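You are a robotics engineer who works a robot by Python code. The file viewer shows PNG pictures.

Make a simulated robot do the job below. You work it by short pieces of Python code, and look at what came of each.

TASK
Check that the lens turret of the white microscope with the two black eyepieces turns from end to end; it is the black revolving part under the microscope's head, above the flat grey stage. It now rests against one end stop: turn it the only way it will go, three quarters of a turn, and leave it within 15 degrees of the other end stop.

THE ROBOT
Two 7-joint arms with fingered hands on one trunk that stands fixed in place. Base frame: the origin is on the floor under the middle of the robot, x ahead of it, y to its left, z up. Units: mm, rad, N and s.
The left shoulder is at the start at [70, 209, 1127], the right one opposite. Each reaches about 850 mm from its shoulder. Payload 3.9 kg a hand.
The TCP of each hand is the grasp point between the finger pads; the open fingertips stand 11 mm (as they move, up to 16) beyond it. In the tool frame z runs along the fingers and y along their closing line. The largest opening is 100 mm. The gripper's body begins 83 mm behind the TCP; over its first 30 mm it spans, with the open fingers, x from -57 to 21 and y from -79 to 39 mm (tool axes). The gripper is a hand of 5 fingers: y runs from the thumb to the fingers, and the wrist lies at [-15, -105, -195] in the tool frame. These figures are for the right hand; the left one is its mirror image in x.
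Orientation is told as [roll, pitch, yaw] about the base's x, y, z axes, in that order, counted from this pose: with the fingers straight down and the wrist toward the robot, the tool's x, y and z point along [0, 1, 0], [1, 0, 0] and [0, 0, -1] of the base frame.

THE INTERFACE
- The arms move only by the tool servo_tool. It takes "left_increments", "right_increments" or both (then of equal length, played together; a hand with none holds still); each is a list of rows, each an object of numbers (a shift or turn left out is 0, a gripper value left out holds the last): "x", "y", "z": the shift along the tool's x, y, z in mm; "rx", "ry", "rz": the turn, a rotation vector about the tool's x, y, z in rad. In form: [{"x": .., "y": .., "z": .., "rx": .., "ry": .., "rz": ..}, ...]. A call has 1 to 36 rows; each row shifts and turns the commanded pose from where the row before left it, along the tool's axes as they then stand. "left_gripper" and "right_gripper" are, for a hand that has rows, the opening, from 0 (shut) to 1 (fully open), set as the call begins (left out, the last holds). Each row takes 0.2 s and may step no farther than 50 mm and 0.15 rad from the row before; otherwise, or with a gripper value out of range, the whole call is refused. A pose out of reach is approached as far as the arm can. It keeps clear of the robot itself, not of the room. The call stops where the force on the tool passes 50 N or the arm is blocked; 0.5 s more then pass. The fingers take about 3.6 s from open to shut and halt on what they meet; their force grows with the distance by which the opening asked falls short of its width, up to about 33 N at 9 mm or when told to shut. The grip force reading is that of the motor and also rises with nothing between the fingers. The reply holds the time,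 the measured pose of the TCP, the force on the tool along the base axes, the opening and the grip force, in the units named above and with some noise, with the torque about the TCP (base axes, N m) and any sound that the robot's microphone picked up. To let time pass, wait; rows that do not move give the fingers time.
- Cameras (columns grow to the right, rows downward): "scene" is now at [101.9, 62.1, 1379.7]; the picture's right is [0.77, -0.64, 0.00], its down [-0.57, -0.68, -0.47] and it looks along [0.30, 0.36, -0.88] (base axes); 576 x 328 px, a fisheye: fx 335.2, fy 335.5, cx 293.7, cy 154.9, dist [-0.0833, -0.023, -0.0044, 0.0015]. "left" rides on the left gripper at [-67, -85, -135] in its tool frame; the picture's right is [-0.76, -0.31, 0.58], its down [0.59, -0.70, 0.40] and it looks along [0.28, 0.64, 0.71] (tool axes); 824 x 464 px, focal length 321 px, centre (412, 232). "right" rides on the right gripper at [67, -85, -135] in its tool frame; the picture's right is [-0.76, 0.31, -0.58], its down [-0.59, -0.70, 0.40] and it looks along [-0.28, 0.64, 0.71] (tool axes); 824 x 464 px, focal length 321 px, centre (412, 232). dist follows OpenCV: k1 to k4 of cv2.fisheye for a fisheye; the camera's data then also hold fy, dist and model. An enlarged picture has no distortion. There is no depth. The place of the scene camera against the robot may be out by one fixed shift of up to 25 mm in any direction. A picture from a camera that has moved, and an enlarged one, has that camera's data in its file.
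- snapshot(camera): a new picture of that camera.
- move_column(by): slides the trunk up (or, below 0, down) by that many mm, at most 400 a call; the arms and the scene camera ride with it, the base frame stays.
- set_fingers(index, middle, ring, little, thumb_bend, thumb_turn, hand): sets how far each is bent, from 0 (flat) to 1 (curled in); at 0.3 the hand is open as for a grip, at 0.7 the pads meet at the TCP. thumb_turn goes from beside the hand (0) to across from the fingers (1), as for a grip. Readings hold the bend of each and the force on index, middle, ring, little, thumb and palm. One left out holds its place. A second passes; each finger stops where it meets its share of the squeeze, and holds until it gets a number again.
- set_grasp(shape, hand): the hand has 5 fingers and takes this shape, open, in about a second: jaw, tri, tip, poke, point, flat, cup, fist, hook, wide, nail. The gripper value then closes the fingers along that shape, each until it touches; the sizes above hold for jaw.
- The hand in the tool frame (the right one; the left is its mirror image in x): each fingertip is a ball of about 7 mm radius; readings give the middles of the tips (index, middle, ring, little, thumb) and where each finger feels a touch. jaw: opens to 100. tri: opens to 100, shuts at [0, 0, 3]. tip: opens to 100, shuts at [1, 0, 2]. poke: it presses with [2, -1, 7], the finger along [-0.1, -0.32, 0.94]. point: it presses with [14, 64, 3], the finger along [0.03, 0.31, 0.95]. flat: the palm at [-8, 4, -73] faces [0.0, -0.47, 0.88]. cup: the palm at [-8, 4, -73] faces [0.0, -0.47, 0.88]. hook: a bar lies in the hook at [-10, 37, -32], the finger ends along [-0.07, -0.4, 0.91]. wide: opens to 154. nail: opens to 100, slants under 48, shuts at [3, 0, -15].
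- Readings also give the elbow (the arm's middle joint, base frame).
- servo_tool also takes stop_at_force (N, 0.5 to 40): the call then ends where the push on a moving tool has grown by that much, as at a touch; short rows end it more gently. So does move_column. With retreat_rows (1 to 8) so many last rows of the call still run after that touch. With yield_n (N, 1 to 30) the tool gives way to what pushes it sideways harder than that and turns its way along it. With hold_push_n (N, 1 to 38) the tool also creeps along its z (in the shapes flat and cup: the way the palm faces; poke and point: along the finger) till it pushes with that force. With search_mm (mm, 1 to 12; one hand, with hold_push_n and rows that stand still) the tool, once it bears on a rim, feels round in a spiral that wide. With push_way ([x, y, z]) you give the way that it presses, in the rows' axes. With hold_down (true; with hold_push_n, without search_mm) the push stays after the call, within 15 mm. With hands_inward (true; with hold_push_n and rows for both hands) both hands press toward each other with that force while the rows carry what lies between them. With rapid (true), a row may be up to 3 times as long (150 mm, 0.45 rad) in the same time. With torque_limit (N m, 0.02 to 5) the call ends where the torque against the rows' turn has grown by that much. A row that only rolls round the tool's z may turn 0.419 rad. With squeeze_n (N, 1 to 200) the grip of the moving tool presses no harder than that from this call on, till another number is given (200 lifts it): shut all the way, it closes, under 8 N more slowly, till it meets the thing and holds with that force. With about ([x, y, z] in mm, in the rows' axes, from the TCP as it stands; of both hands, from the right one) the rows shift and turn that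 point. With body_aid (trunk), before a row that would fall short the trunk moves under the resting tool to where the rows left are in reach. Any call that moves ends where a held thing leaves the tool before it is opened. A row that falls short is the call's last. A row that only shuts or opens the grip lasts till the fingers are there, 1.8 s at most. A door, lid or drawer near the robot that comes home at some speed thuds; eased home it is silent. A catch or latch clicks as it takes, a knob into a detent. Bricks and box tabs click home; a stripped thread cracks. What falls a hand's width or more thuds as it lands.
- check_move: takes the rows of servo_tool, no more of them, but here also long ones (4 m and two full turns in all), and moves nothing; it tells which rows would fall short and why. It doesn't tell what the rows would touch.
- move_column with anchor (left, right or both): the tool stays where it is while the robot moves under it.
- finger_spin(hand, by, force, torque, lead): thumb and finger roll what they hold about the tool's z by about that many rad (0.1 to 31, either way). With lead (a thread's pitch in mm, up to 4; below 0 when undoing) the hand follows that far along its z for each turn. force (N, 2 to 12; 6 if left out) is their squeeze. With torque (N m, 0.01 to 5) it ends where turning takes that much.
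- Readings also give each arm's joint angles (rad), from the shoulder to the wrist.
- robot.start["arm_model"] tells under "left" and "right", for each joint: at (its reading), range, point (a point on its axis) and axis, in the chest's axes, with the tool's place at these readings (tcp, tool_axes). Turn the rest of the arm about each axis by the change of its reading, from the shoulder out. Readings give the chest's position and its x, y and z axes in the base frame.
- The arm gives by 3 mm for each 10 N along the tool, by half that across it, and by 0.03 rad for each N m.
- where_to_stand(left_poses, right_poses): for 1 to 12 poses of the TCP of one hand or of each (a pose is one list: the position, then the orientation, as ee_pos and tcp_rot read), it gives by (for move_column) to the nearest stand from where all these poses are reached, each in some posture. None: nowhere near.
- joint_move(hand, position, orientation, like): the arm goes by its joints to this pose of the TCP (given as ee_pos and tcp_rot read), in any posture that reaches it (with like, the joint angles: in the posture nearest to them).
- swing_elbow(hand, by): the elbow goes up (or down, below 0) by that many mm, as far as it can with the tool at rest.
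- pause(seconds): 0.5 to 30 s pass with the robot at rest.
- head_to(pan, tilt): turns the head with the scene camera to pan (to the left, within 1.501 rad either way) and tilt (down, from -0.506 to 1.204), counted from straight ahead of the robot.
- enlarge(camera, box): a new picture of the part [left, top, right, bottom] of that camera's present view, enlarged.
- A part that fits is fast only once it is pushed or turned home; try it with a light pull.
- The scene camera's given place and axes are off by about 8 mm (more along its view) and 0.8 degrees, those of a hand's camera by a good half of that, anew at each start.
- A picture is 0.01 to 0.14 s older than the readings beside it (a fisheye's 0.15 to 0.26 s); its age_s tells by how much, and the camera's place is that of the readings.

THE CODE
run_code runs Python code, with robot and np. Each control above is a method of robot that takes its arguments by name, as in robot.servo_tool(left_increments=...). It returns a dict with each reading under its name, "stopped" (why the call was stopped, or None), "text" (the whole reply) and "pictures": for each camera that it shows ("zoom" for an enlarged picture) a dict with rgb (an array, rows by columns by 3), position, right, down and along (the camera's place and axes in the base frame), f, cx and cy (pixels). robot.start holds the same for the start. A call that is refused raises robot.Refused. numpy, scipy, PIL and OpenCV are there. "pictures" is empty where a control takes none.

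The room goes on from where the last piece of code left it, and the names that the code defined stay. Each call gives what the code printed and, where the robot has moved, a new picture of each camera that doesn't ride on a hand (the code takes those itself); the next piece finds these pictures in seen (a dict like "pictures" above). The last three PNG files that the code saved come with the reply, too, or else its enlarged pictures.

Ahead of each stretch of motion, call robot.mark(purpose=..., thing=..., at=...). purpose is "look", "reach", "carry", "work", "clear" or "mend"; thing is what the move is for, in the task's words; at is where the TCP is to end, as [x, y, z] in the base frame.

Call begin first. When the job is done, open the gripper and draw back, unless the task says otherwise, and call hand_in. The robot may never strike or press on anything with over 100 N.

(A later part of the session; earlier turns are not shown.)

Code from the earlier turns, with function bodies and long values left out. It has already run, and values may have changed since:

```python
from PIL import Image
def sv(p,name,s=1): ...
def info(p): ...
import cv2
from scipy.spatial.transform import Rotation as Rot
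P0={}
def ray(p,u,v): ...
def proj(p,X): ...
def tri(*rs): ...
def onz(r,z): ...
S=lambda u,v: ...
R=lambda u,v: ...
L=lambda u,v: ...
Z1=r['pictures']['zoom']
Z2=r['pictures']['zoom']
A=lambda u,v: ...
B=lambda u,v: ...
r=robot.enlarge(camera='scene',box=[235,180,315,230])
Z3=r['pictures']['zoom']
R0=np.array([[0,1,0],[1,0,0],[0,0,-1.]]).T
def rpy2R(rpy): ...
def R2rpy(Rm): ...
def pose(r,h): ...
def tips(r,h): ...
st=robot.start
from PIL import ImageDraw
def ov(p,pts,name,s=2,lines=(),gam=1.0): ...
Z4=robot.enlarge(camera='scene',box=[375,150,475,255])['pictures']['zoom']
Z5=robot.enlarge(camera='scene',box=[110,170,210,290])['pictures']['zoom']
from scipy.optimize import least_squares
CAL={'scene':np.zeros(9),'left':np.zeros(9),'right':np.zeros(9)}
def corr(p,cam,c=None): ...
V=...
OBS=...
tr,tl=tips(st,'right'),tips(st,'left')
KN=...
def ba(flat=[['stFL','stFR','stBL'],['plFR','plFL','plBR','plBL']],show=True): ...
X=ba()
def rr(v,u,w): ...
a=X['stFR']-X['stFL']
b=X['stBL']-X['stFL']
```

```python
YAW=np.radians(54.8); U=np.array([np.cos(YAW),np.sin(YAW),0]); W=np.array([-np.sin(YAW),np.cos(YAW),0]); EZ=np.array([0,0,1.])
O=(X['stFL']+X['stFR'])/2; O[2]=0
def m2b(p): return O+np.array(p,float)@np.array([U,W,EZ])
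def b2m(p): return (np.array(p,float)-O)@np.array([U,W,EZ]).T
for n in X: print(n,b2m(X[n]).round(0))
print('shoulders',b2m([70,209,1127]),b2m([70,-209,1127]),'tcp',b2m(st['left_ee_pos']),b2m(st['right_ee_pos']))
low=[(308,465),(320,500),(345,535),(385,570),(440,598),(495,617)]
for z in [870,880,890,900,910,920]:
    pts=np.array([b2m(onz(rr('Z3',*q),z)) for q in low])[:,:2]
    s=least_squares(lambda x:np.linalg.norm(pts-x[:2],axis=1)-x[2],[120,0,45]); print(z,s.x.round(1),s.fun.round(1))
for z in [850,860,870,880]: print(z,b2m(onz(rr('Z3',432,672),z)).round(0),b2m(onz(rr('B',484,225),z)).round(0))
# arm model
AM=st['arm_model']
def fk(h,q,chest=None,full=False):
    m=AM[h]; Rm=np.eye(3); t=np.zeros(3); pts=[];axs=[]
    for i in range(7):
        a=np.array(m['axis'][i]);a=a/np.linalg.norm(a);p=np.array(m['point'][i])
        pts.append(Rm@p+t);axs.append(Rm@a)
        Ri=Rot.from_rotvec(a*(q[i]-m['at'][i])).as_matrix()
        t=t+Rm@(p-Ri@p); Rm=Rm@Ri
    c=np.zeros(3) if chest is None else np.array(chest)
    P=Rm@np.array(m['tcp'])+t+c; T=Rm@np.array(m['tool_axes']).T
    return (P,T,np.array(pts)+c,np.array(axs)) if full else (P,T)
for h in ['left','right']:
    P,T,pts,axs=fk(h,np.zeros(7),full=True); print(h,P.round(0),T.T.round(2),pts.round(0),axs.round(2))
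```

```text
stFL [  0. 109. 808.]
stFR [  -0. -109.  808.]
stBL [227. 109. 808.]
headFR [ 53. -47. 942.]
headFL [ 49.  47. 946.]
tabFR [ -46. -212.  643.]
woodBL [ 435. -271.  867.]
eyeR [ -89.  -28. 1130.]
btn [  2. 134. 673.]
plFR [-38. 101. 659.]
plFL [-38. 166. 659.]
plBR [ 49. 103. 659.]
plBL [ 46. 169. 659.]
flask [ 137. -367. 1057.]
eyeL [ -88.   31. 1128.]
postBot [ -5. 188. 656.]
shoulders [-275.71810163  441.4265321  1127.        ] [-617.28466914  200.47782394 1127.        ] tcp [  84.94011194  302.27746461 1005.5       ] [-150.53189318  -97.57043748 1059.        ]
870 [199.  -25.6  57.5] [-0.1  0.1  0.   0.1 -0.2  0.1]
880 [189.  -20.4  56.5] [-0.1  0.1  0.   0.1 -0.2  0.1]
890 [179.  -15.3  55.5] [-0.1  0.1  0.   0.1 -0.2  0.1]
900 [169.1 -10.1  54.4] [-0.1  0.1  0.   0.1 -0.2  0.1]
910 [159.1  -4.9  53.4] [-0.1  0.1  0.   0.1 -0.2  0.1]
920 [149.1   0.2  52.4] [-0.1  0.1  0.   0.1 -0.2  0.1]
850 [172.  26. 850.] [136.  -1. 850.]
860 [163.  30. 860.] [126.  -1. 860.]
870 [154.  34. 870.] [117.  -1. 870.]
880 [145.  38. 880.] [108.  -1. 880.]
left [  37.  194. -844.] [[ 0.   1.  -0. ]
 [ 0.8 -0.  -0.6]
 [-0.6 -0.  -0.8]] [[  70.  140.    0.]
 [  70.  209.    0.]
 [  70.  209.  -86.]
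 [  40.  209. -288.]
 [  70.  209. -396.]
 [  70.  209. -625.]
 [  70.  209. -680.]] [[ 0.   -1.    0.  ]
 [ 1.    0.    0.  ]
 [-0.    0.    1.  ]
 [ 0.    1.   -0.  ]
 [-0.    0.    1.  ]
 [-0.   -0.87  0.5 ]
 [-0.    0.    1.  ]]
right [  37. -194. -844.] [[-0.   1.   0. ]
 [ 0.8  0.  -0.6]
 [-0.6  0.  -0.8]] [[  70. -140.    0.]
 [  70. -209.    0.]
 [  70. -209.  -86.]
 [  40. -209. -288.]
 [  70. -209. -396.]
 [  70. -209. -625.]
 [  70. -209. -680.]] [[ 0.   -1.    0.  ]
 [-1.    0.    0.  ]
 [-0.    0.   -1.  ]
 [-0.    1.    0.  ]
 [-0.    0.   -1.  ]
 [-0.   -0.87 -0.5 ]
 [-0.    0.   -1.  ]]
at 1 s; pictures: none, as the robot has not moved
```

```python
print(b2m(tri(rr('L',812,513),rr('Z5',815,1080),rr('S',563,212))[0]))
print(b2m(tri(rr('L',700,519),rr('Z5',577,953),rr('S',519,168))[0]))
FT=np.array([14,64,3.])-7*np.array([0.03,0.31,0.95])  # first guess of the tip ball's middle
WR=np.array([-15,-105,-195.])
def ori(psi,pitch=8,roll=0):
    # psi: heading (deg, from the microscope's depth axis) of the line wrist->index tip; thumb side up
    a=np.arctan2(167,191)
    f=np.array([0,np.sin(a),np.cos(a)]); up=np.array([1,0,0.]); l=np.cross(up,f)
    H=np.array([f,l,up])  # tool->hand
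    return (Rot.from_euler('z',YAW+np.radians(psi))*Rot.from_euler('y',-np.radians(pitch))*Rot.from_euler('x',np.radians(roll))).as_matrix()@H
C=np.array([149,0,924.]);RT=52.5
def tipm(phi,rad): # phi: from the front, counter-clockwise seen from above (toward the right)
    a=np.radians(phi); return C+rad*np.array([-np.cos(a),-np.sin(a),0])
def tp(tipm_,psi,**k):
    Rm=ori(psi,**k); return m2b(tipm_)-Rm@FT,Rm
def pl(P): return list(map(float,P[0]))+list(map(float,R2rpy(P[1])))
for phi,psi in [(-60,-28),(-40,-30),(0,-20),(45,-5),(90,10),(90,0),(90,-10),(75,0)]:
    P=tp(tipm(phi,RT+7),psi); w=P[0]+P[1]@WR
    r=robot.where_to_stand(right_poses=[pl(P)])
    print(phi,psi,b2m(w).round(0),[round(np.linalg.norm(w-[70,-209,1127-d])) for d in (0,100,150,200,300)],r['text'][:200])
```

```text
[ 91.69844724 293.55536762 758.45936048]
[169.49844889 344.25153888 753.14725489]
-60 -28 [-99. 167. 860.] [584, 545, 532, 523, 520] by: -200.0
-40 -30 [-111.  162.  860.] [574, 534, 521, 512, 509] by: -200.0
0 -20 [-143.   84.  860.] [556, 516, 502, 493, 489] by: -200.0
45 -5 [-140.  -21.  860.] [590, 552, 539, 531, 528] by: -200.0
90 10 [ -95. -103.  860.] [661, 627, 616, 608, 605] by: None
90 0 [-98. -60. 860.] [639, 604, 592, 584, 581] by: -200.0
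90 -10 [-95. -17. 860.] [626, 590, 578, 570, 567] by: -200.0
75 0 [-114.  -58.  860.] [626, 590, 578, 570, 567] by: -200.0
at 1 s; pictures: scene
```

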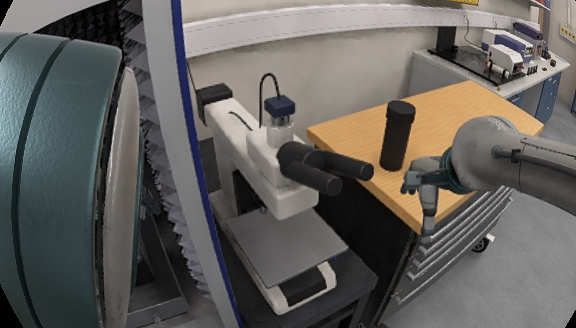

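```python
MX=np.diag([-1,1,1.])
def oriL(psi,pitch=8,roll=0):
    a=np.arctan2(167,191)
    f=np.array([0,np.sin(a),np.cos(a)]); up=np.array([-1,0,0.]); l=np.cross(up,f)
    H=np.array([f,l,up])
    return (Rot.from_euler('z',YAW+np.radians(psi))*Rot.from_euler('y',-np.radians(pitch))*Rot.from_euler('x',np.radians(roll))).as_matrix()@H
def tpL(t,psi,**k):
    Rm=oriL(psi,**k); return m2b(t)-Rm@MX@FT,Rm
def ik(h,P,q0,dz=0,wq=0.02):
    ch=np.array(st['chest position'])+[0,0,dz]; rg=np.array(AM[h]['range']); q0=np.clip(q0,rg[:,0]+.03,rg[:,1]-.03)
    def f(q):
        p,T=fk(h,q,ch); return np.concatenate([(p-P[0])/100,Rot.from_matrix(T@P[1].T).as_rotvec()*3,wq*(q-q0)])
    s=least_squares(f,q0,bounds=(rg[:,0]+.02,rg[:,1]-.02),max_nfev=60)
    return s.x,np.linalg.norm(s.fun[:6])*100,fk(h,s.x,ch,True)[2][3]
for phi,psi in [(-60,-28),(-40,-20),(0,-20),(0,0),(45,-5),(90,10),(90,0),(90,-10)]:
    P=tp(tipm(phi,RT+7),psi)
    for dz in (0,-200):
        q,e,el=ik('right',P,np.array([0.8,0,0,1,0,0,0.]),dz); print('R',phi,psi,dz,q.round(2),round(e,1),el.round(0))
for phi,psi in [(-90,-20),(-90,-10),(-60,-20),(0,-20),(0,0),(45,-5),(45,20),(60,20),(90,20)]:
    P=tpL(tipm(phi,RT+7),psi)
    q,e,el=ik('left',P,np.array([0.5,0.3,0,1,0,0,0.]),0); print('L',phi,psi,q.round(2),round(e,1),el.round(0),robot.where_to_stand(left_poses=[pl(P)])['text'])
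```

```text
R -60 -28 0 [ 1.3  -0.38  0.94  0.95 -0.82  1.26  0.42] 0.0 [ 314.  -79. 1041.]
R -60 -28 -200 [ 1.8  -0.23  1.16  1.37 -0.42  1.25  0.19] 0.0 [ 339. -117.  979.]
R -40 -20 0 [ 1.45 -0.3   0.79  1.12 -0.86  1.25  0.63] 0.0 [ 334. -104. 1075.]
R -40 -20 -200 [ 1.68 -0.01  1.28  1.5  -0.58  1.05  0.2 ] 0.0 [ 356. -176.  950.]
R 0 -20 0 [ 1.46 -0.2   0.8   1.16 -0.93  1.22  0.69] 0.0 [ 344. -130. 1078.]
R 0 -20 -200 [ 1.66  0.09  1.29  1.53 -0.61  0.97  0.24] 0.0 [ 358. -206.  946.]
R 0 0 0 [ 0.72  0.03  2.06  1.07  0.13 -0.34 -0.9 ] 0.1 [ 270. -191.  919.]
R 0 0 -200 [ 1.87  0.13  1.02  1.46  2.36 -0.7  -1.6 ] 0.2 [ 350. -220.  997.]
R 45 -5 0 [ 0.79 -0.05  2.08  0.89  0.28 -0.38 -1.02] 0.1 [ 283. -168.  936.]
R 45 -5 -200 [ 1.17  0.16  1.9   1.32 -0.46  0.14 -0.08] 0.1 [ 340. -226.  825.]
R 90 10 0 [ 1.15 -0.3   1.32  0.19  0.92 -0.95 -0.49] 27.7 [ 310.  -96. 1011.]
R 90 10 -200 [ 1.46 -0.05  1.54  0.69  0.59 -0.59 -0.33] 0.0 [ 354. -164.  896.]
R 90 0 0 [ 1.12 -0.34  1.36  0.19  1.05 -0.81 -0.74] 9.8 [ 301.  -84. 1007.]
R 90 0 -200 [ 1.27 -0.    1.89  0.94  0.1  -0.19 -0.43] 0.1 [ 347. -178.  851.]
R 90 -10 0 [ 1.25 -0.38  0.66  0.38 -1.35  0.82  1.53] 0.7 [ 309.  -84. 1022.]
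R 90 -10 -200 [ 1.6  -0.    1.31  1.06 -1.04  0.46  0.95] 0.1 [ 357. -178.  927.]
L -90 -20 [ 1.83  0.36  0.3   1.77 -0.55  2.15  0.42] 0.1 [ 340.  302. 1170.] by: 0.0
L -90 -10 [ 1.84  0.09  0.2   1.65 -0.09  2.08  0.56] 0.1 [ 354.  230. 1177.] by: 0.0
L -60 -20 [ 1.89 -0.    0.12  1.79 -0.15  2.08  0.71] 0.2 [ 352.  205. 1190.] by: 0.0
L 0 -20 [ 1.87 -0.2   0.12  1.66  0.1   1.95  0.75] 0.0 [ 347.  150. 1184.] by: 0.0
L 0 0 [ 1.77 -0.33  0.08  1.32  0.58  1.91  0.53] 0.0 [ 341.  113. 1153.] by: -100.0
L 45 -5 [ 1.71 -0.27  0.12  1.19  0.46  1.84  0.49] 0.0 [ 347.  129. 1137.] by: -200.0
L 45 20 [ 1.22 -0.34 -0.19  0.19 -0.97 -1.98 -2.  ] 14.9 [ 316.  118. 1008.] by: None
L 60 20 [ 1.24 -0.3   0.08  0.19 -1.24 -1.96 -2.01] 24.0 [ 319.  121. 1010.] by: None
L 90 20 [ 1.25 -0.26  0.1   0.19 -1.31 -1.87 -2.07] 36.1 [ 324.  132. 1013.] by: None
at 1 s; pictures: scene
```

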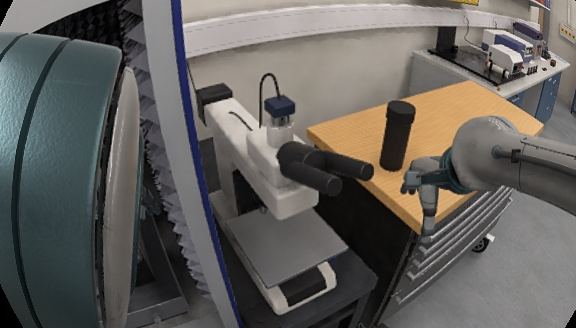

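```python
ZL=robot.enlarge(camera='left',box=[200,180,700,464])['pictures']['zoom']
pL,RL=pose(st,'left')
pts=list(tl)+[pL+RL@np.array(v) for v in ([58,67,-30],[-24,67,-30],[58,-20,-83])]
ov(corr(ZL,'left'),[[p[0],p[1],758] for p in pts]+[p-[0,0,180] for p in pts],'a.png',1.7,lines=[[p,[p[0],p[1],758]] for p in pts],gam=0.6)
```

```text
at 1 s; pictures: a.png
```

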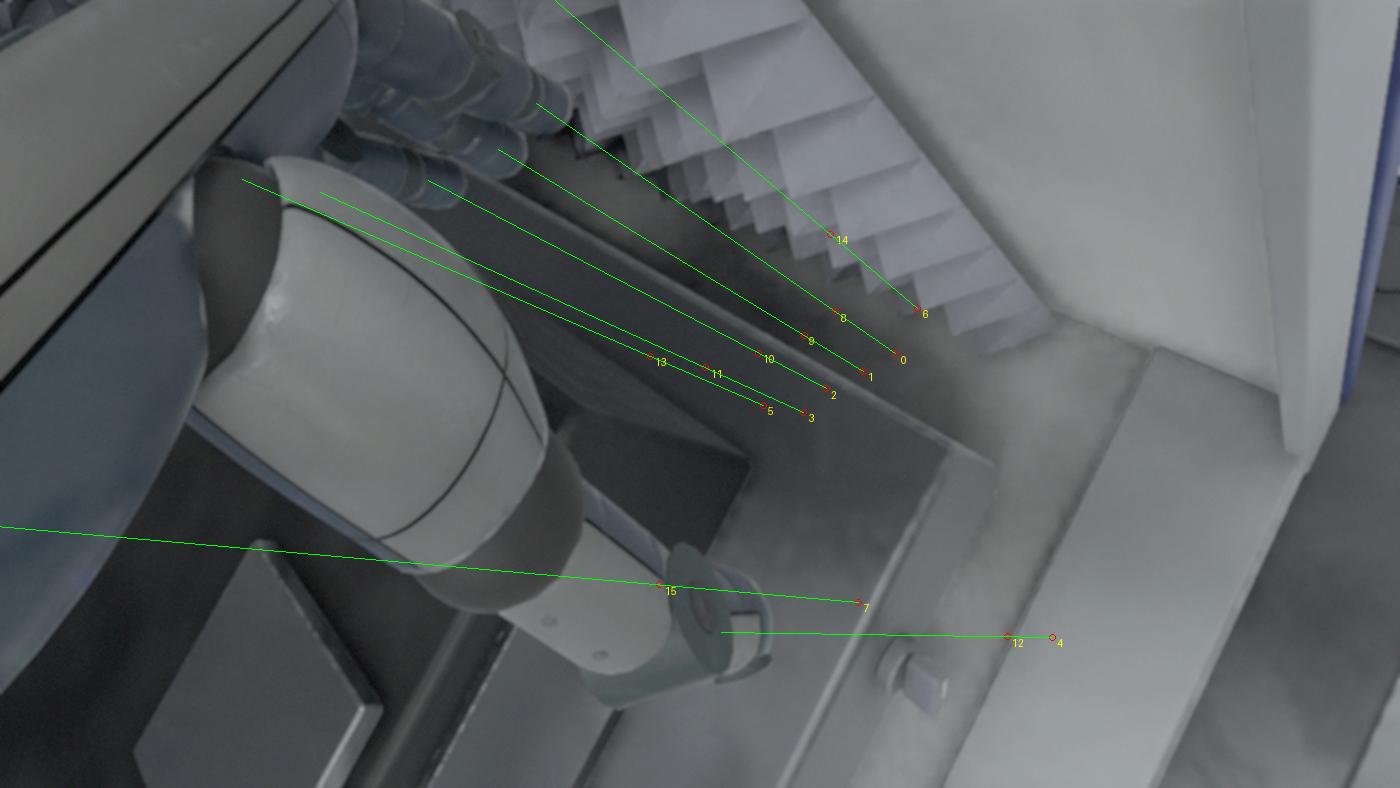

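```python
def h2(r): 
    o,d=r; o=o.copy();d=d.copy();o[2]=0;d[2]=0; return o,d/np.linalg.norm(d)
for a,b in [((487,176),(757,368)),((580,253),(833,600)),((643,306),(900,800))]:
    print('foam',b2m(tri(h2(rr('L',*a)),h2(rr('Z5',*b)))[0]).round(0))
print('left tips',b2m(tl).round(0)); print([b2m(pL+RL@np.array(v)).round(0) for v in ([-14,62,0],[-24,50,-70],[-80,-85,-135])])
print('wood FL',b2m(onz(rr('S',1037,281),867)),b2m(onz(rr('R',633,440),867)))
print('post',b2m(onz(rr('L',1000,518),680)),b2m(onz(rr('L',1030,480),655)))
from scipy.spatial.transform import Slerp
def rows_from(P0_,Ps):
    out=[];p,Rm=P0_
    for q,Q in Ps:
        d=Rm.T@(q-p); w=Rot.from_matrix(Rm.T@Q).as_rotvec()
        out.append(dict(zip(['x','y','z','rx','ry','rz'],map(float,np.r_[d,w])))); p,Rm=q,Q
    return out
def interp(Pa,Pb,n,ease=True,pt=np.zeros(3),bulge=np.zeros(3)):
    sl=Slerp([0,1],Rot.from_matrix([Pa[1],Pb[1]])); out=[]
    a=Pa[0]+Pa[1]@pt;b=Pb[0]+Pb[1]@pt
    for i in range(1,n+1):
        s=i/n
        if ease: s=0.5*s+0.5*(3*s*s-2*s**3)
        Q=sl(min(s,1)).as_matrix(); out.append((a+(b-a)*s+4*s*(1-s)*bulge-Q@pt,Q))
    return out
Pr=pose(st,'right'); Pl=pose(st,'left')
for dz in (0,100,150,200):
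    G=tp(np.array([0,0,915.+dz]),-12)
    path=interp(Pr,G,14)+[tp(tipm(phi,RT+7)+[0,0,dz],psi) for phi,psi in [(-40,-20),(-20,-17),(0,-15),(30,-10),(60,-5),(90,-3),(105,-3)]]
    print(dz,robot.check_move(right_increments=rows_from(Pr,path))['text'])
for d in ([-50,35,0],[-50,35,40],[-30,40,0],[-90,60,20]):
    print(d,robot.check_move(left_increments=rows_from(Pl,interp(Pl,(m2b(b2m(Pl[0])+d),Pl[1]),5)))['text'])
```

```text
foam [117. 251.   0.]
foam [116. 251.   0.]
foam [118. 250.   0.]
left tips [[ 129.  269. 1006.]
 [ 139.  282. 1001.]
 [ 149.  297. 1006.]
 [ 154.  311. 1028.]
 [  36.  332. 1002.]]
[array([ 131.,  259., 1006.]), array([ 116.,  256., 1076.]), array([ -29.,  277., 1140.])]
wood FL [-102.28396645 -238.13904878  867.        ] [ -89.92522741 -259.42297289  867.        ]
post [ -0.05071367 227.84011988 680.        ] [ -5.14762909 188.18592244 655.        ]
0 right hand would fall short: row 20, 21 (row 20: the arm is stretched; short by 4.0 mm and 0.0 rad; the last pose is in reach with the trunk moved by -50.0 mm; with body_aid the robot looks for a place from which the rows are in reach)
right fingertips at the last pose, as now bent (base frame): [[724.0, 284.0, 917.0], [727.0, 290.0, 901.0], [729.0, 288.0, 884.0], [727.0, 269.0, 866.0], [612.0, 283.0, 901.0]]
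100 every row is in reach
right fingertips at the last pose, as now bent (base frame): [[724.0, 285.0, 1017.0], [727.0, 290.0, 1001.0], [729.0, 288.0, 984.0], [727.0, 269.0, 966.0], [612.0, 283.0, 1001.0]]
150 every row is in reach
right fingertips at the last pose, as now bent (base frame): [[724.0, 285.0, 1067.0], [727.0, 290.0, 1051.0], [729.0, 288.0, 1034.0], [727.0, 269.0, 1016.0], [612.0, 283.0, 1051.0]]
200 every row is in reach
right fingertips at the last pose, as now bent (base frame): [[724.0, 284.0, 1117.0], [727.0, 290.0, 1101.0], [729.0, 288.0, 1083.0], [727.0, 269.0, 1066.0], [612.0, 283.0, 1101.0]]
[-50, 35, 0] left hand would fall short: row 4, 5 (row 4: the arm would meet the robot's body; short by 13.0 mm and 0.0 rad; the last pose is in reach with the trunk moved by -50.0 mm; with body_aid the robot looks for a place from which the rows are in reach)
left fingertips at the last pose, as now bent (base frame): [[386.0, 420.0, 1005.0], [381.0, 436.0, 1001.0], [375.0, 452.0, 1005.0], [365.0, 464.0, 1026.0], [281.0, 379.0, 1002.0]]
[-50, 35, 40] left hand would fall short: row 2, 3, 4, 5 (row 2: the arm would meet the robot's body; short by 8.0 mm and 0.0 rad; another posture of the arm reaches the last pose; with body_aid the robot looks for a place from which the rows are in reach)
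left fingertips at the last pose, as now bent (base frame): [[386.0, 420.0, 1045.0], [381.0, 436.0, 1041.0], [375.0, 452.0, 1045.0], [366.0, 464.0, 1066.0], [281.0, 379.0, 1042.0]]
[-30, 40, 0] every row is in reach
left fingertips at the last pose, as now bent (base frame): [[394.0, 439.0, 1005.0], [388.0, 455.0, 1001.0], [382.0, 471.0, 1005.0], [373.0, 483.0, 1026.0], [288.0, 399.0, 1002.0]]
[-90, 60, 20] left hand would fall short: row 2, 3, 4, 5 (row 2: the arm would meet the robot's body; short by 9.0 mm and 0.0 rad; the last pose is in reach with the trunk moved by -100.0 mm; with body_aid the robot looks for a place from which the rows are in reach)
left fingertips at the last pose, as now bent (base frame): [[343.0, 401.0, 1025.0], [338.0, 418.0, 1021.0], [332.0, 434.0, 1025.0], [322.0, 446.0, 1046.0], [237.0, 361.0, 1022.0]]
at 1 s; pictures: scene
```

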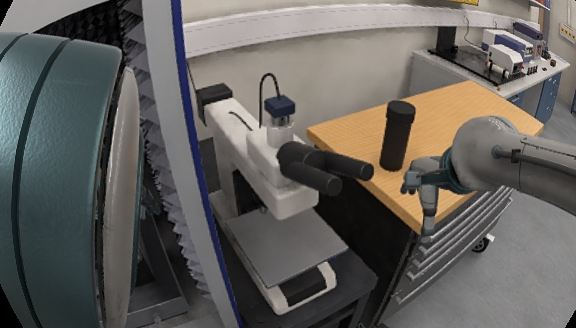

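```python
def show(r,h='right'):
    P=pose(r,h)
    print('t',r['t'],'stopped',r['stopped'],'| tip',b2m(tips(r,h)[0]).round(1),'| F(m)',(np.array([U,W,EZ])@r[h+'_force']).round(1),'T',r[h+'_ft_torque'],'| ff',r[h+'_finger forces'],'| q',r[h+'_joint angles'],'elbow',r[h+'_elbow'],'chest',r['chest position'])
G=tp(np.array([-50,-12,1040.]),-12)
GL=(m2b(b2m(Pl[0])+[-22,26,0]),Pl[1])
rr_=rows_from(Pr,interp(Pr,G,16,pt=FT,bulge=-15*U-10*W)); rl_=rows_from(Pl,interp(Pl,GL,16))
print(max(np.linalg.norm([x['rx'],x['ry'],x['rz']]) for x in rr_))
c=robot.check_move(right_increments=rr_,left_increments=rl_); print(c['text'])
if 'every row is in reach' in c['text'] and 'short' not in c['text']:
    robot.mark(purpose='reach',thing='lens turret',at=list(map(float,G[0]-[0,0,130])))
    r=robot.servo_tool(right_increments=rr_,left_increments=rl_); show(r); show(r,'left')
    if r['stopped'] is None:
        r=robot.move_column(by=-130); show(r); show(r,'left')
    H1=robot.snapshot(camera='right')['pictures']['right']; sv(H1,'a.png',1.5)
```

```text
0.13360370493563764
every row is in reach
left fingertips at the last pose, as now bent (base frame): [[410.0, 437.0, 1005.0], [405.0, 454.0, 1001.0], [399.0, 470.0, 1005.0], [389.0, 482.0, 1026.0], [304.0, 397.0, 1002.0]]
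right fingertips at the last pose, as now bent (base frame): [[564.0, 137.0, 1033.0], [568.0, 142.0, 1017.0], [570.0, 140.0, 999.0], [565.0, 121.0, 982.0], [453.0, 152.0, 1017.0]]
t 4.9 stopped None | tip [ -48.5   -2.3 1034.7] | F(m) [0.7 0.  0.6] T [0.0, 0.02, 0.0] | ff [0.0, 0.0, 0.0, 0.0, 0.0, 0.0] | q [1.421, 0.609, 1.279, 1.991, -1.075, 0.874, 0.375] elbow [317.4, -352.6, 1082.5] chest [-0.8, 1.0, 1127.4]
t 4.9 stopped None | tip [ 107.   293.8 1005.9] | F(m) [-0.1  0.9 -0.3] T [0.0, 0.01, 0.01] | ff [0.0, 0.0, 0.1, 0.0, 0.1, 0.0] | q [2.918, -0.335, -0.906, 2.457, -1.915, 0.689, 1.457] elbow [150.9, 136.8, 1397.0] chest [-0.8, 1.0, 1127.4]
t 7.1 stopped None | tip [-50.8  -3.7 904.5] | F(m) [ 0.1 -0.2 -0.1] T [0.0, 0.02, 0.01] | ff [0.0, 0.0, 0.0, 0.0, 0.1, 0.1] | q [1.424, 0.611, 1.274, 1.993, -1.075, 0.876, 0.377] elbow [318.0, -349.9, 952.9] chest [1.0, -0.4, 997.6]
t 7.1 stopped None | tip [105.8 294.9 876.7] | F(m) [0.7 0.4 0. ] T [0.0, -0.02, -0.02] | ff [0.0, 0.0, 0.0, 0.1, 0.0, 0.1] | q [2.92, -0.335, -0.906, 2.456, -1.918, 0.689, 1.461] elbow [152.0, 136.8, 1269.7] chest [1.0, -0.4, 997.6]
at 7 s; pictures: scene, a.png
```

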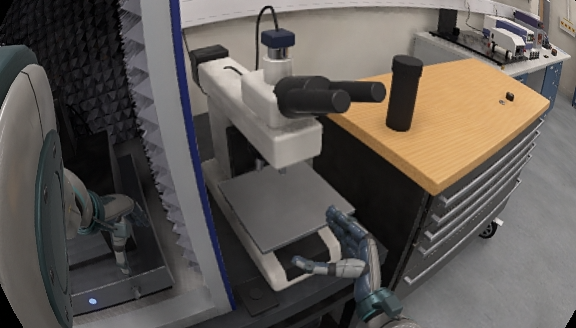

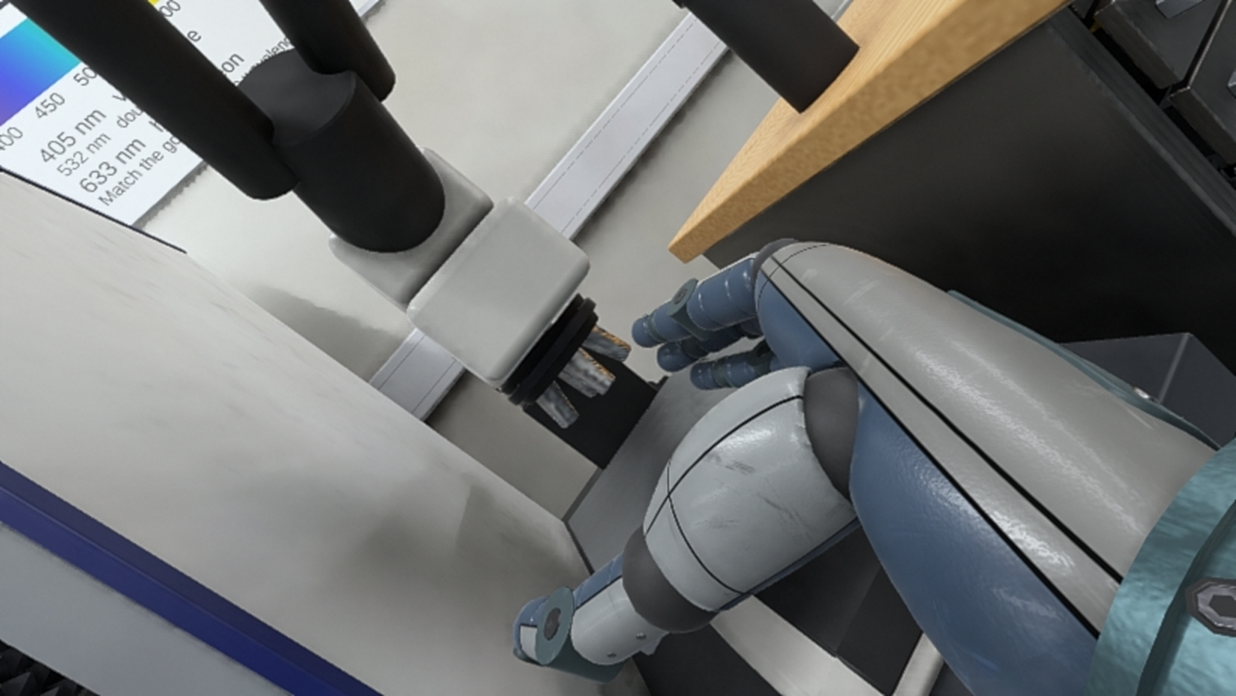

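```python
def upright(p,cam,target,halfw=90,size=(1200,800)):
    q=corr(p,cam); o=np.array(q['position']); a=target-o; dist=np.linalg.norm(a); a=a/dist
    rt=np.cross(a,EZ); rt/=np.linalg.norm(rt); dn=np.cross(a,rt)
    f=size[0]/2*dist/halfw
    uu,vv=np.meshgrid(np.arange(size[0])+.5,np.arange(size[1])+.5)
    D=((uu-size[0]/2)/f)[...,None]*rt+((vv-size[1]/2)/f)[...,None]*dn+a
    m=(proj(q,o+D.reshape(-1,3)*100)-.5).reshape(size[1],size[0],2).astype(np.float32)
    return dict(rgb=cv2.remap(p['rgb'],m[...,0],m[...,1],cv2.INTER_CUBIC),position=o,right=rt,down=dn,along=a,f=f,cx=size[0]/2,cy=size[1]/2,src=p,cam=cam,map=m)
def look(cam,target=None,halfw=90):
    target=m2b([149,0,905]) if target is None else target
    p=robot.snapshot(camera=cam)['pictures'][cam]; q=corr(p,cam)
    u,v=proj(q,target)[0]; h=p['f']*halfw/np.linalg.norm(target-q['position'])
    Hh,Ww=p['rgb'].shape[:2]
    z=robot.enlarge(camera=cam,box=[int(max(0,u-h)),int(max(0,v-h)),int(min(Ww,u+h)),int(min(Hh,v+h))])['pictures']['zoom']
    return upright(z,cam,target,halfw)
def circ(c,rad,z,a0=0,a1=360): return [m2b([c[0]-rad*np.cos(a),c[1]-rad*np.sin(a),z]) for a in np.radians(np.linspace(a0,a1,60))]
r1=r
U1=look('right'); ov(U1,[],'a.png',1,gam=0.6)
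S1=look('scene',halfw=130); ov(S1,[],'b.png',1,gam=0.6)
```

```text
at 7 s; pictures: a.png, b.png
```

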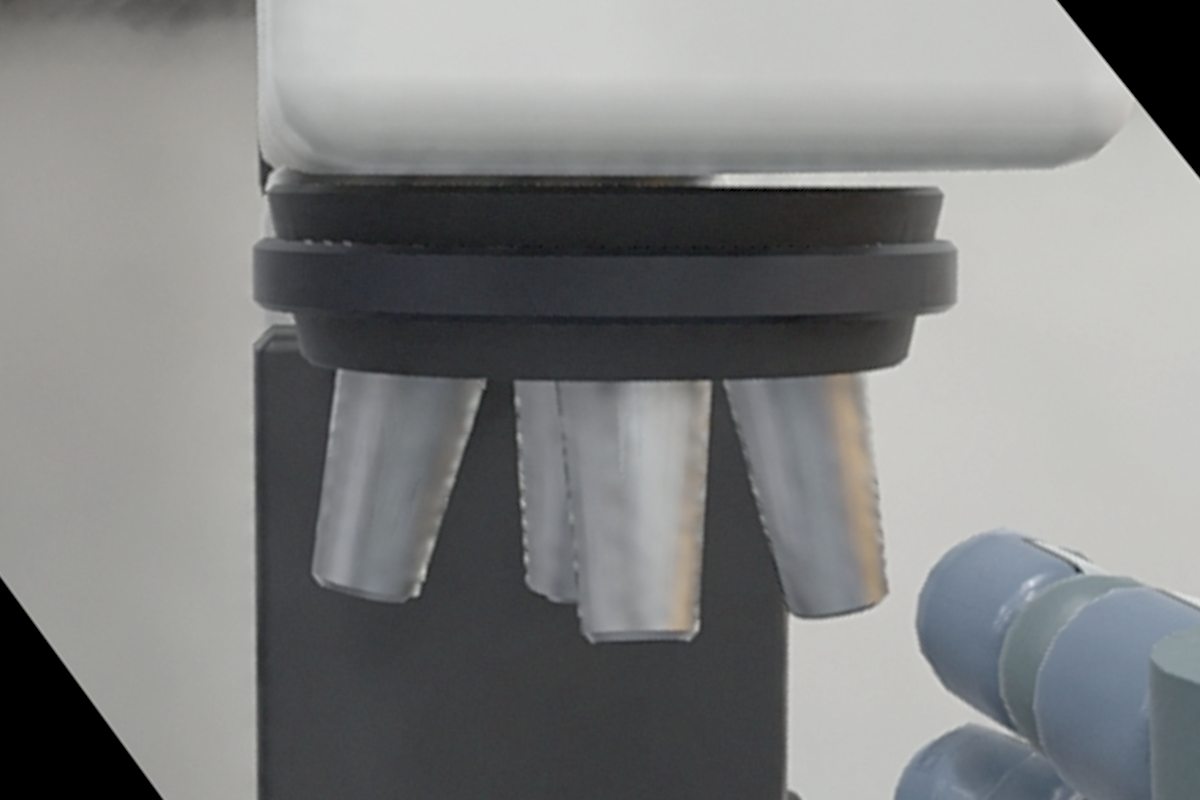

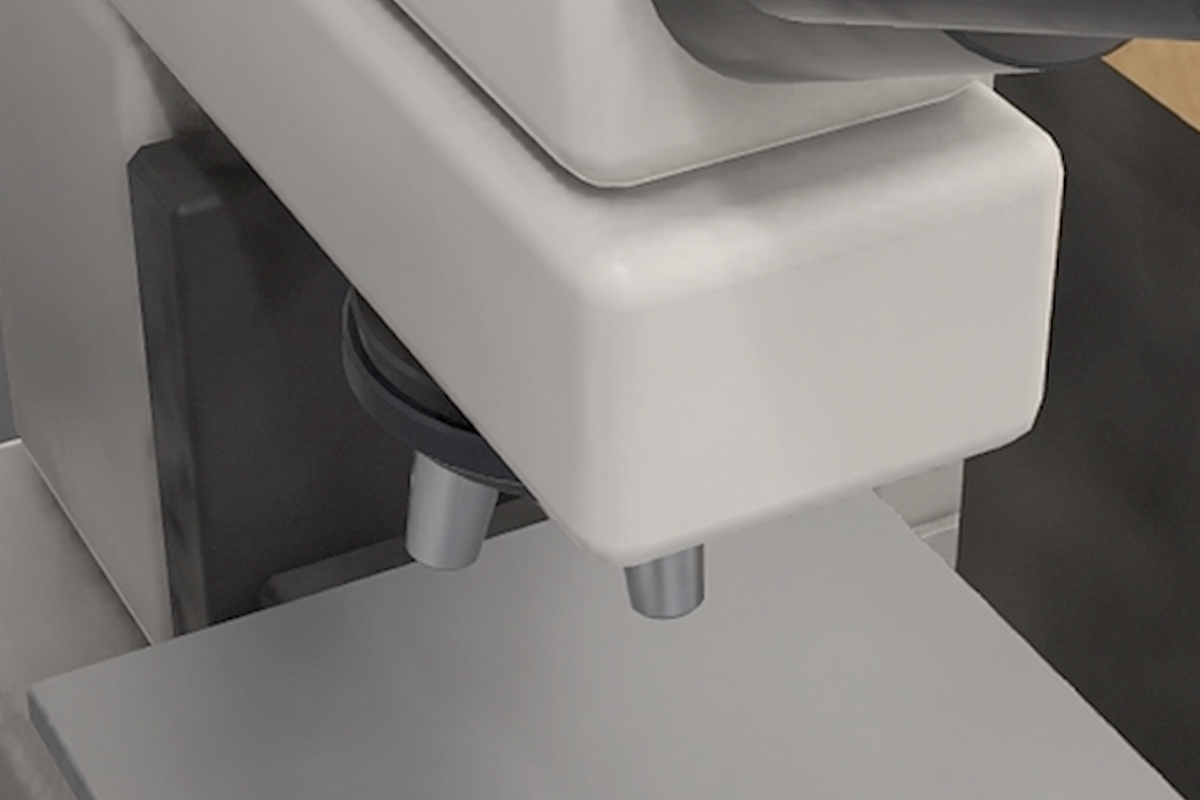

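```python
robot.mark(purpose='reach',thing='lens turret',at=list(map(float,tp(tipm(-45,RT+7),-22)[0])))
r=robot.set_grasp(shape='point',hand='right'); show(r); print(r['right_fingertips'],r['right_bend'])
r2=r
H2=robot.snapshot(camera='right')['pictures']['right']; ov(corr(H2,'right'),tips(r,'right'),'a.png',1.5)
U2=look('right',m2b([149,-20,905]),halfw=150); ov(U2,tips(r,'right'),'b.png',1,gam=0.6,lines=[circ(C,RT,919),circ(C,RT,928)])
S2=look('scene',m2b([0,0,870]),halfw=260); ov(S2,tips(r,'right'),'c.png',1,gam=0.7,lines=[circ(C,RT,919)])
```

```text
t 8.7 stopped None | tip [-49.4 -15.2 912.8] | F(m) [-1.1 -0.4  0. ] T [0.01, 0.0, -0.01] | ff [0.1, 0.1, 0.1, 0.0, 0.0, 0.1] | q [1.424, 0.609, 1.274, 1.991, -1.075, 0.876, 0.379] elbow [318.0, -349.9, 952.9] chest [1.3, -0.5, 997.6]
[[13.5, 66.5, -4.7], [-9.8, -19.2, -41.1], [-23.6, -19.9, -45.7], [-36.1, -17.0, -45.7], [18.1, 33.4, -24.3]] [0.23, 0.98, 0.97, 0.95, 0.92, 0.6]
at 9 s; pictures: scene, a.png, b.png, c.png
```

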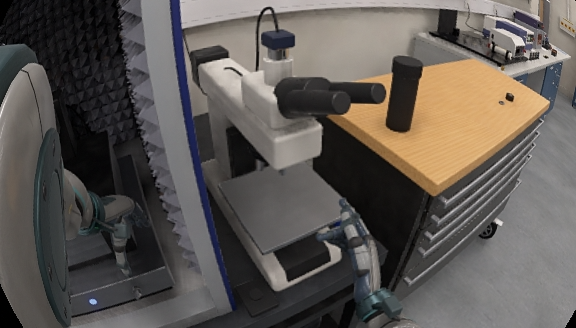

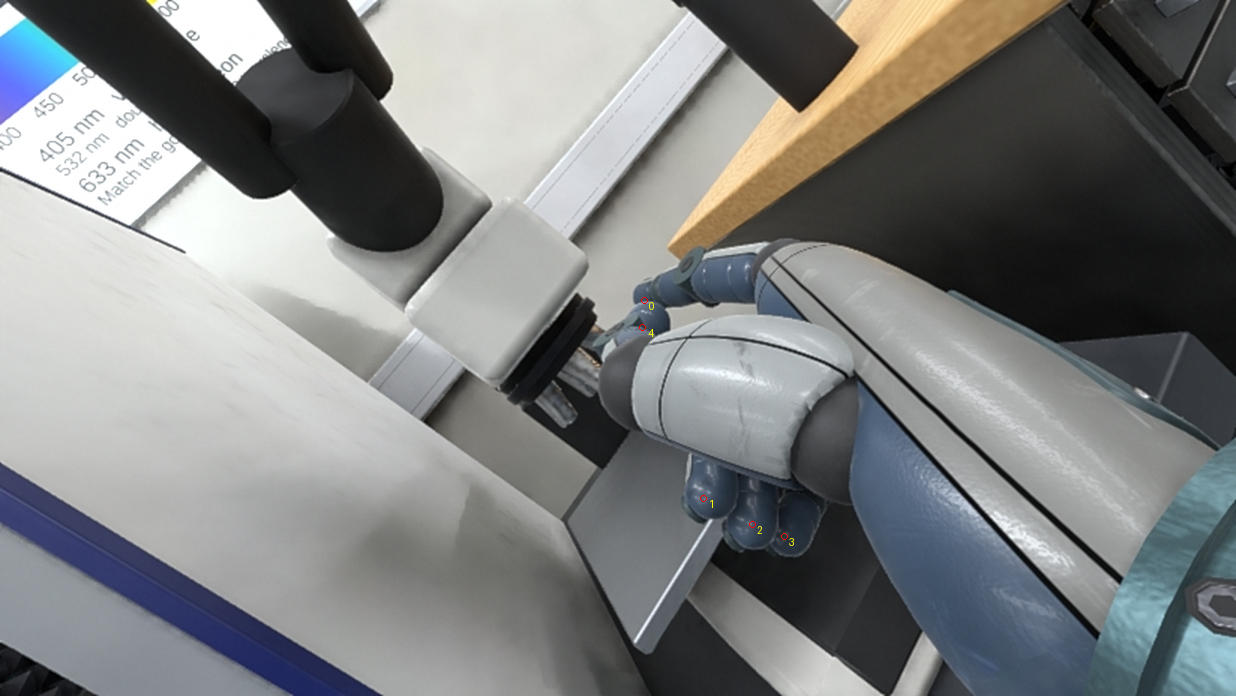

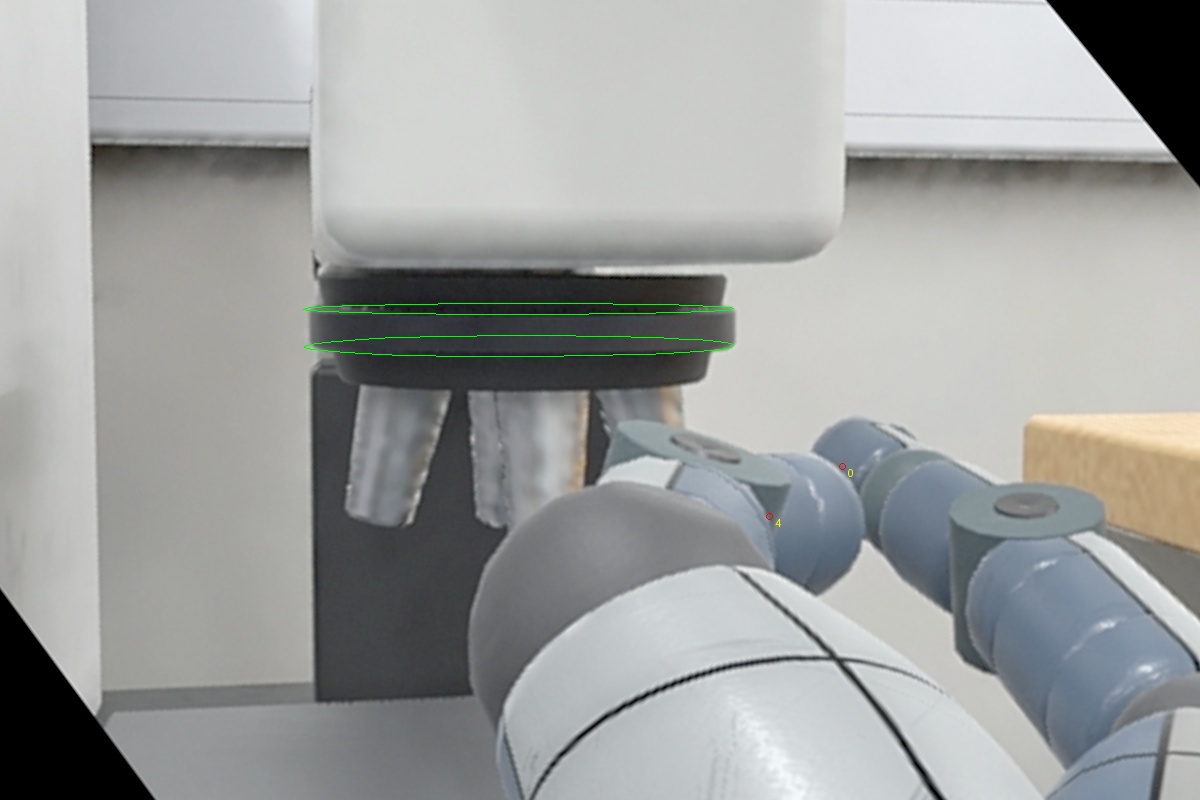

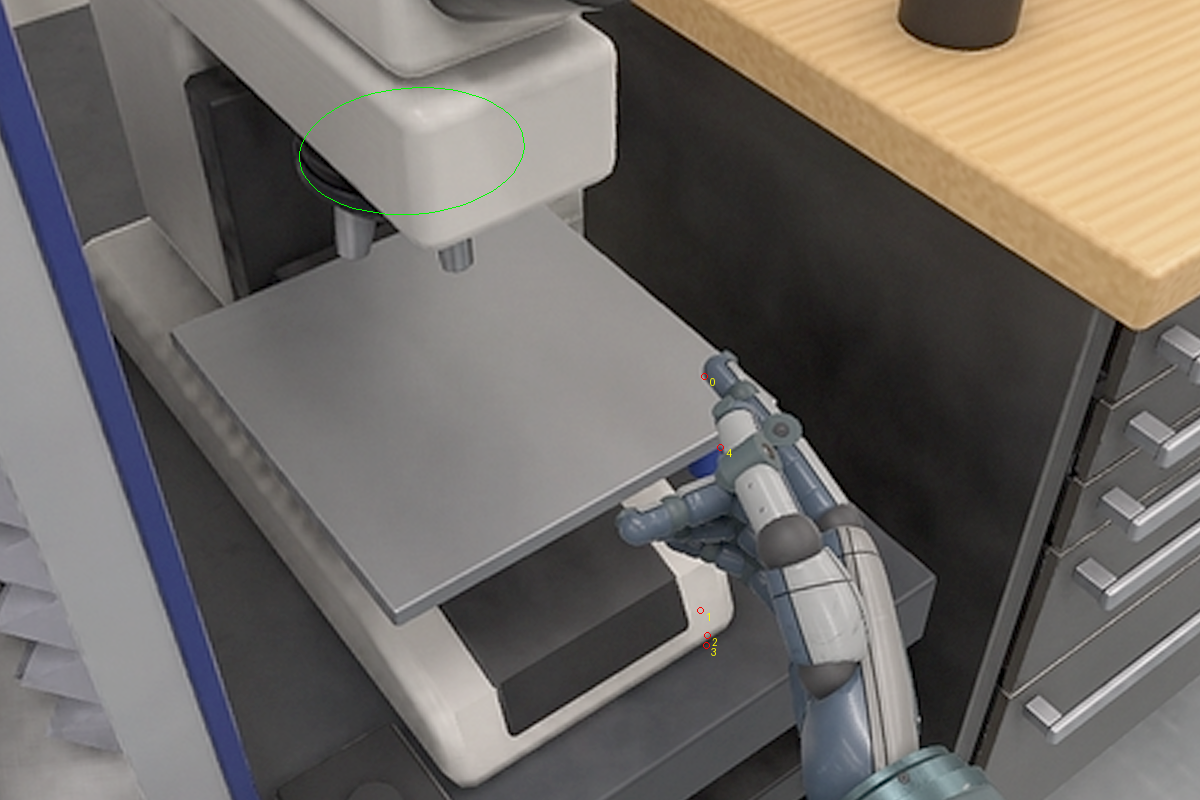

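```python
r=robot.set_fingers(thumb_bend=0.42,thumb_turn=1.0,hand='right'); show(r); print(r['right_fingertips'],r['right_bend'])
s=robot.snapshot(camera='right'); print(s['text'][:1500])
H2=s['pictures']['right']; ov(corr(H2,'right'),tips(r,'right'),'a.png',1.5)
U2=look('right',m2b([149,-20,905]),halfw=150); ov(U2,tips(r,'right'),'b.png',1,gam=0.6,lines=[circ(C,RT,919),circ(C,RT,928)])
S2=look('scene',m2b([0,0,870]),halfw=260); ov(S2,tips(r,'right'),'c.png',1,gam=0.7,lines=[circ(C,RT,919)])
```

```text
t 9.6 stopped None | tip [-49.7 -10.9 913.2] | F(m) [ 0.1  0.3 -0.2] T [-0.02, -0.02, -0.03] | ff [0.0, 0.0, 0.1, 0.0, 0.0, 0.1] | q [1.424, 0.609, 1.274, 1.991, -1.077, 0.876, 0.379] elbow [318.8, -350.4, 950.8] chest [1.3, -0.5, 997.6]
[[14.0, 62.6, -2.8], [-10.3, -18.7, -45.3], [-23.3, -20.5, -47.1], [-35.3, -18.3, -51.5], [0.9, -36.7, 4.1]] [0.26, 1.0, 0.98, 0.98, 0.4, 0.98]
taken
at 10 s; pictures: scene, a.png, b.png, c.png
```

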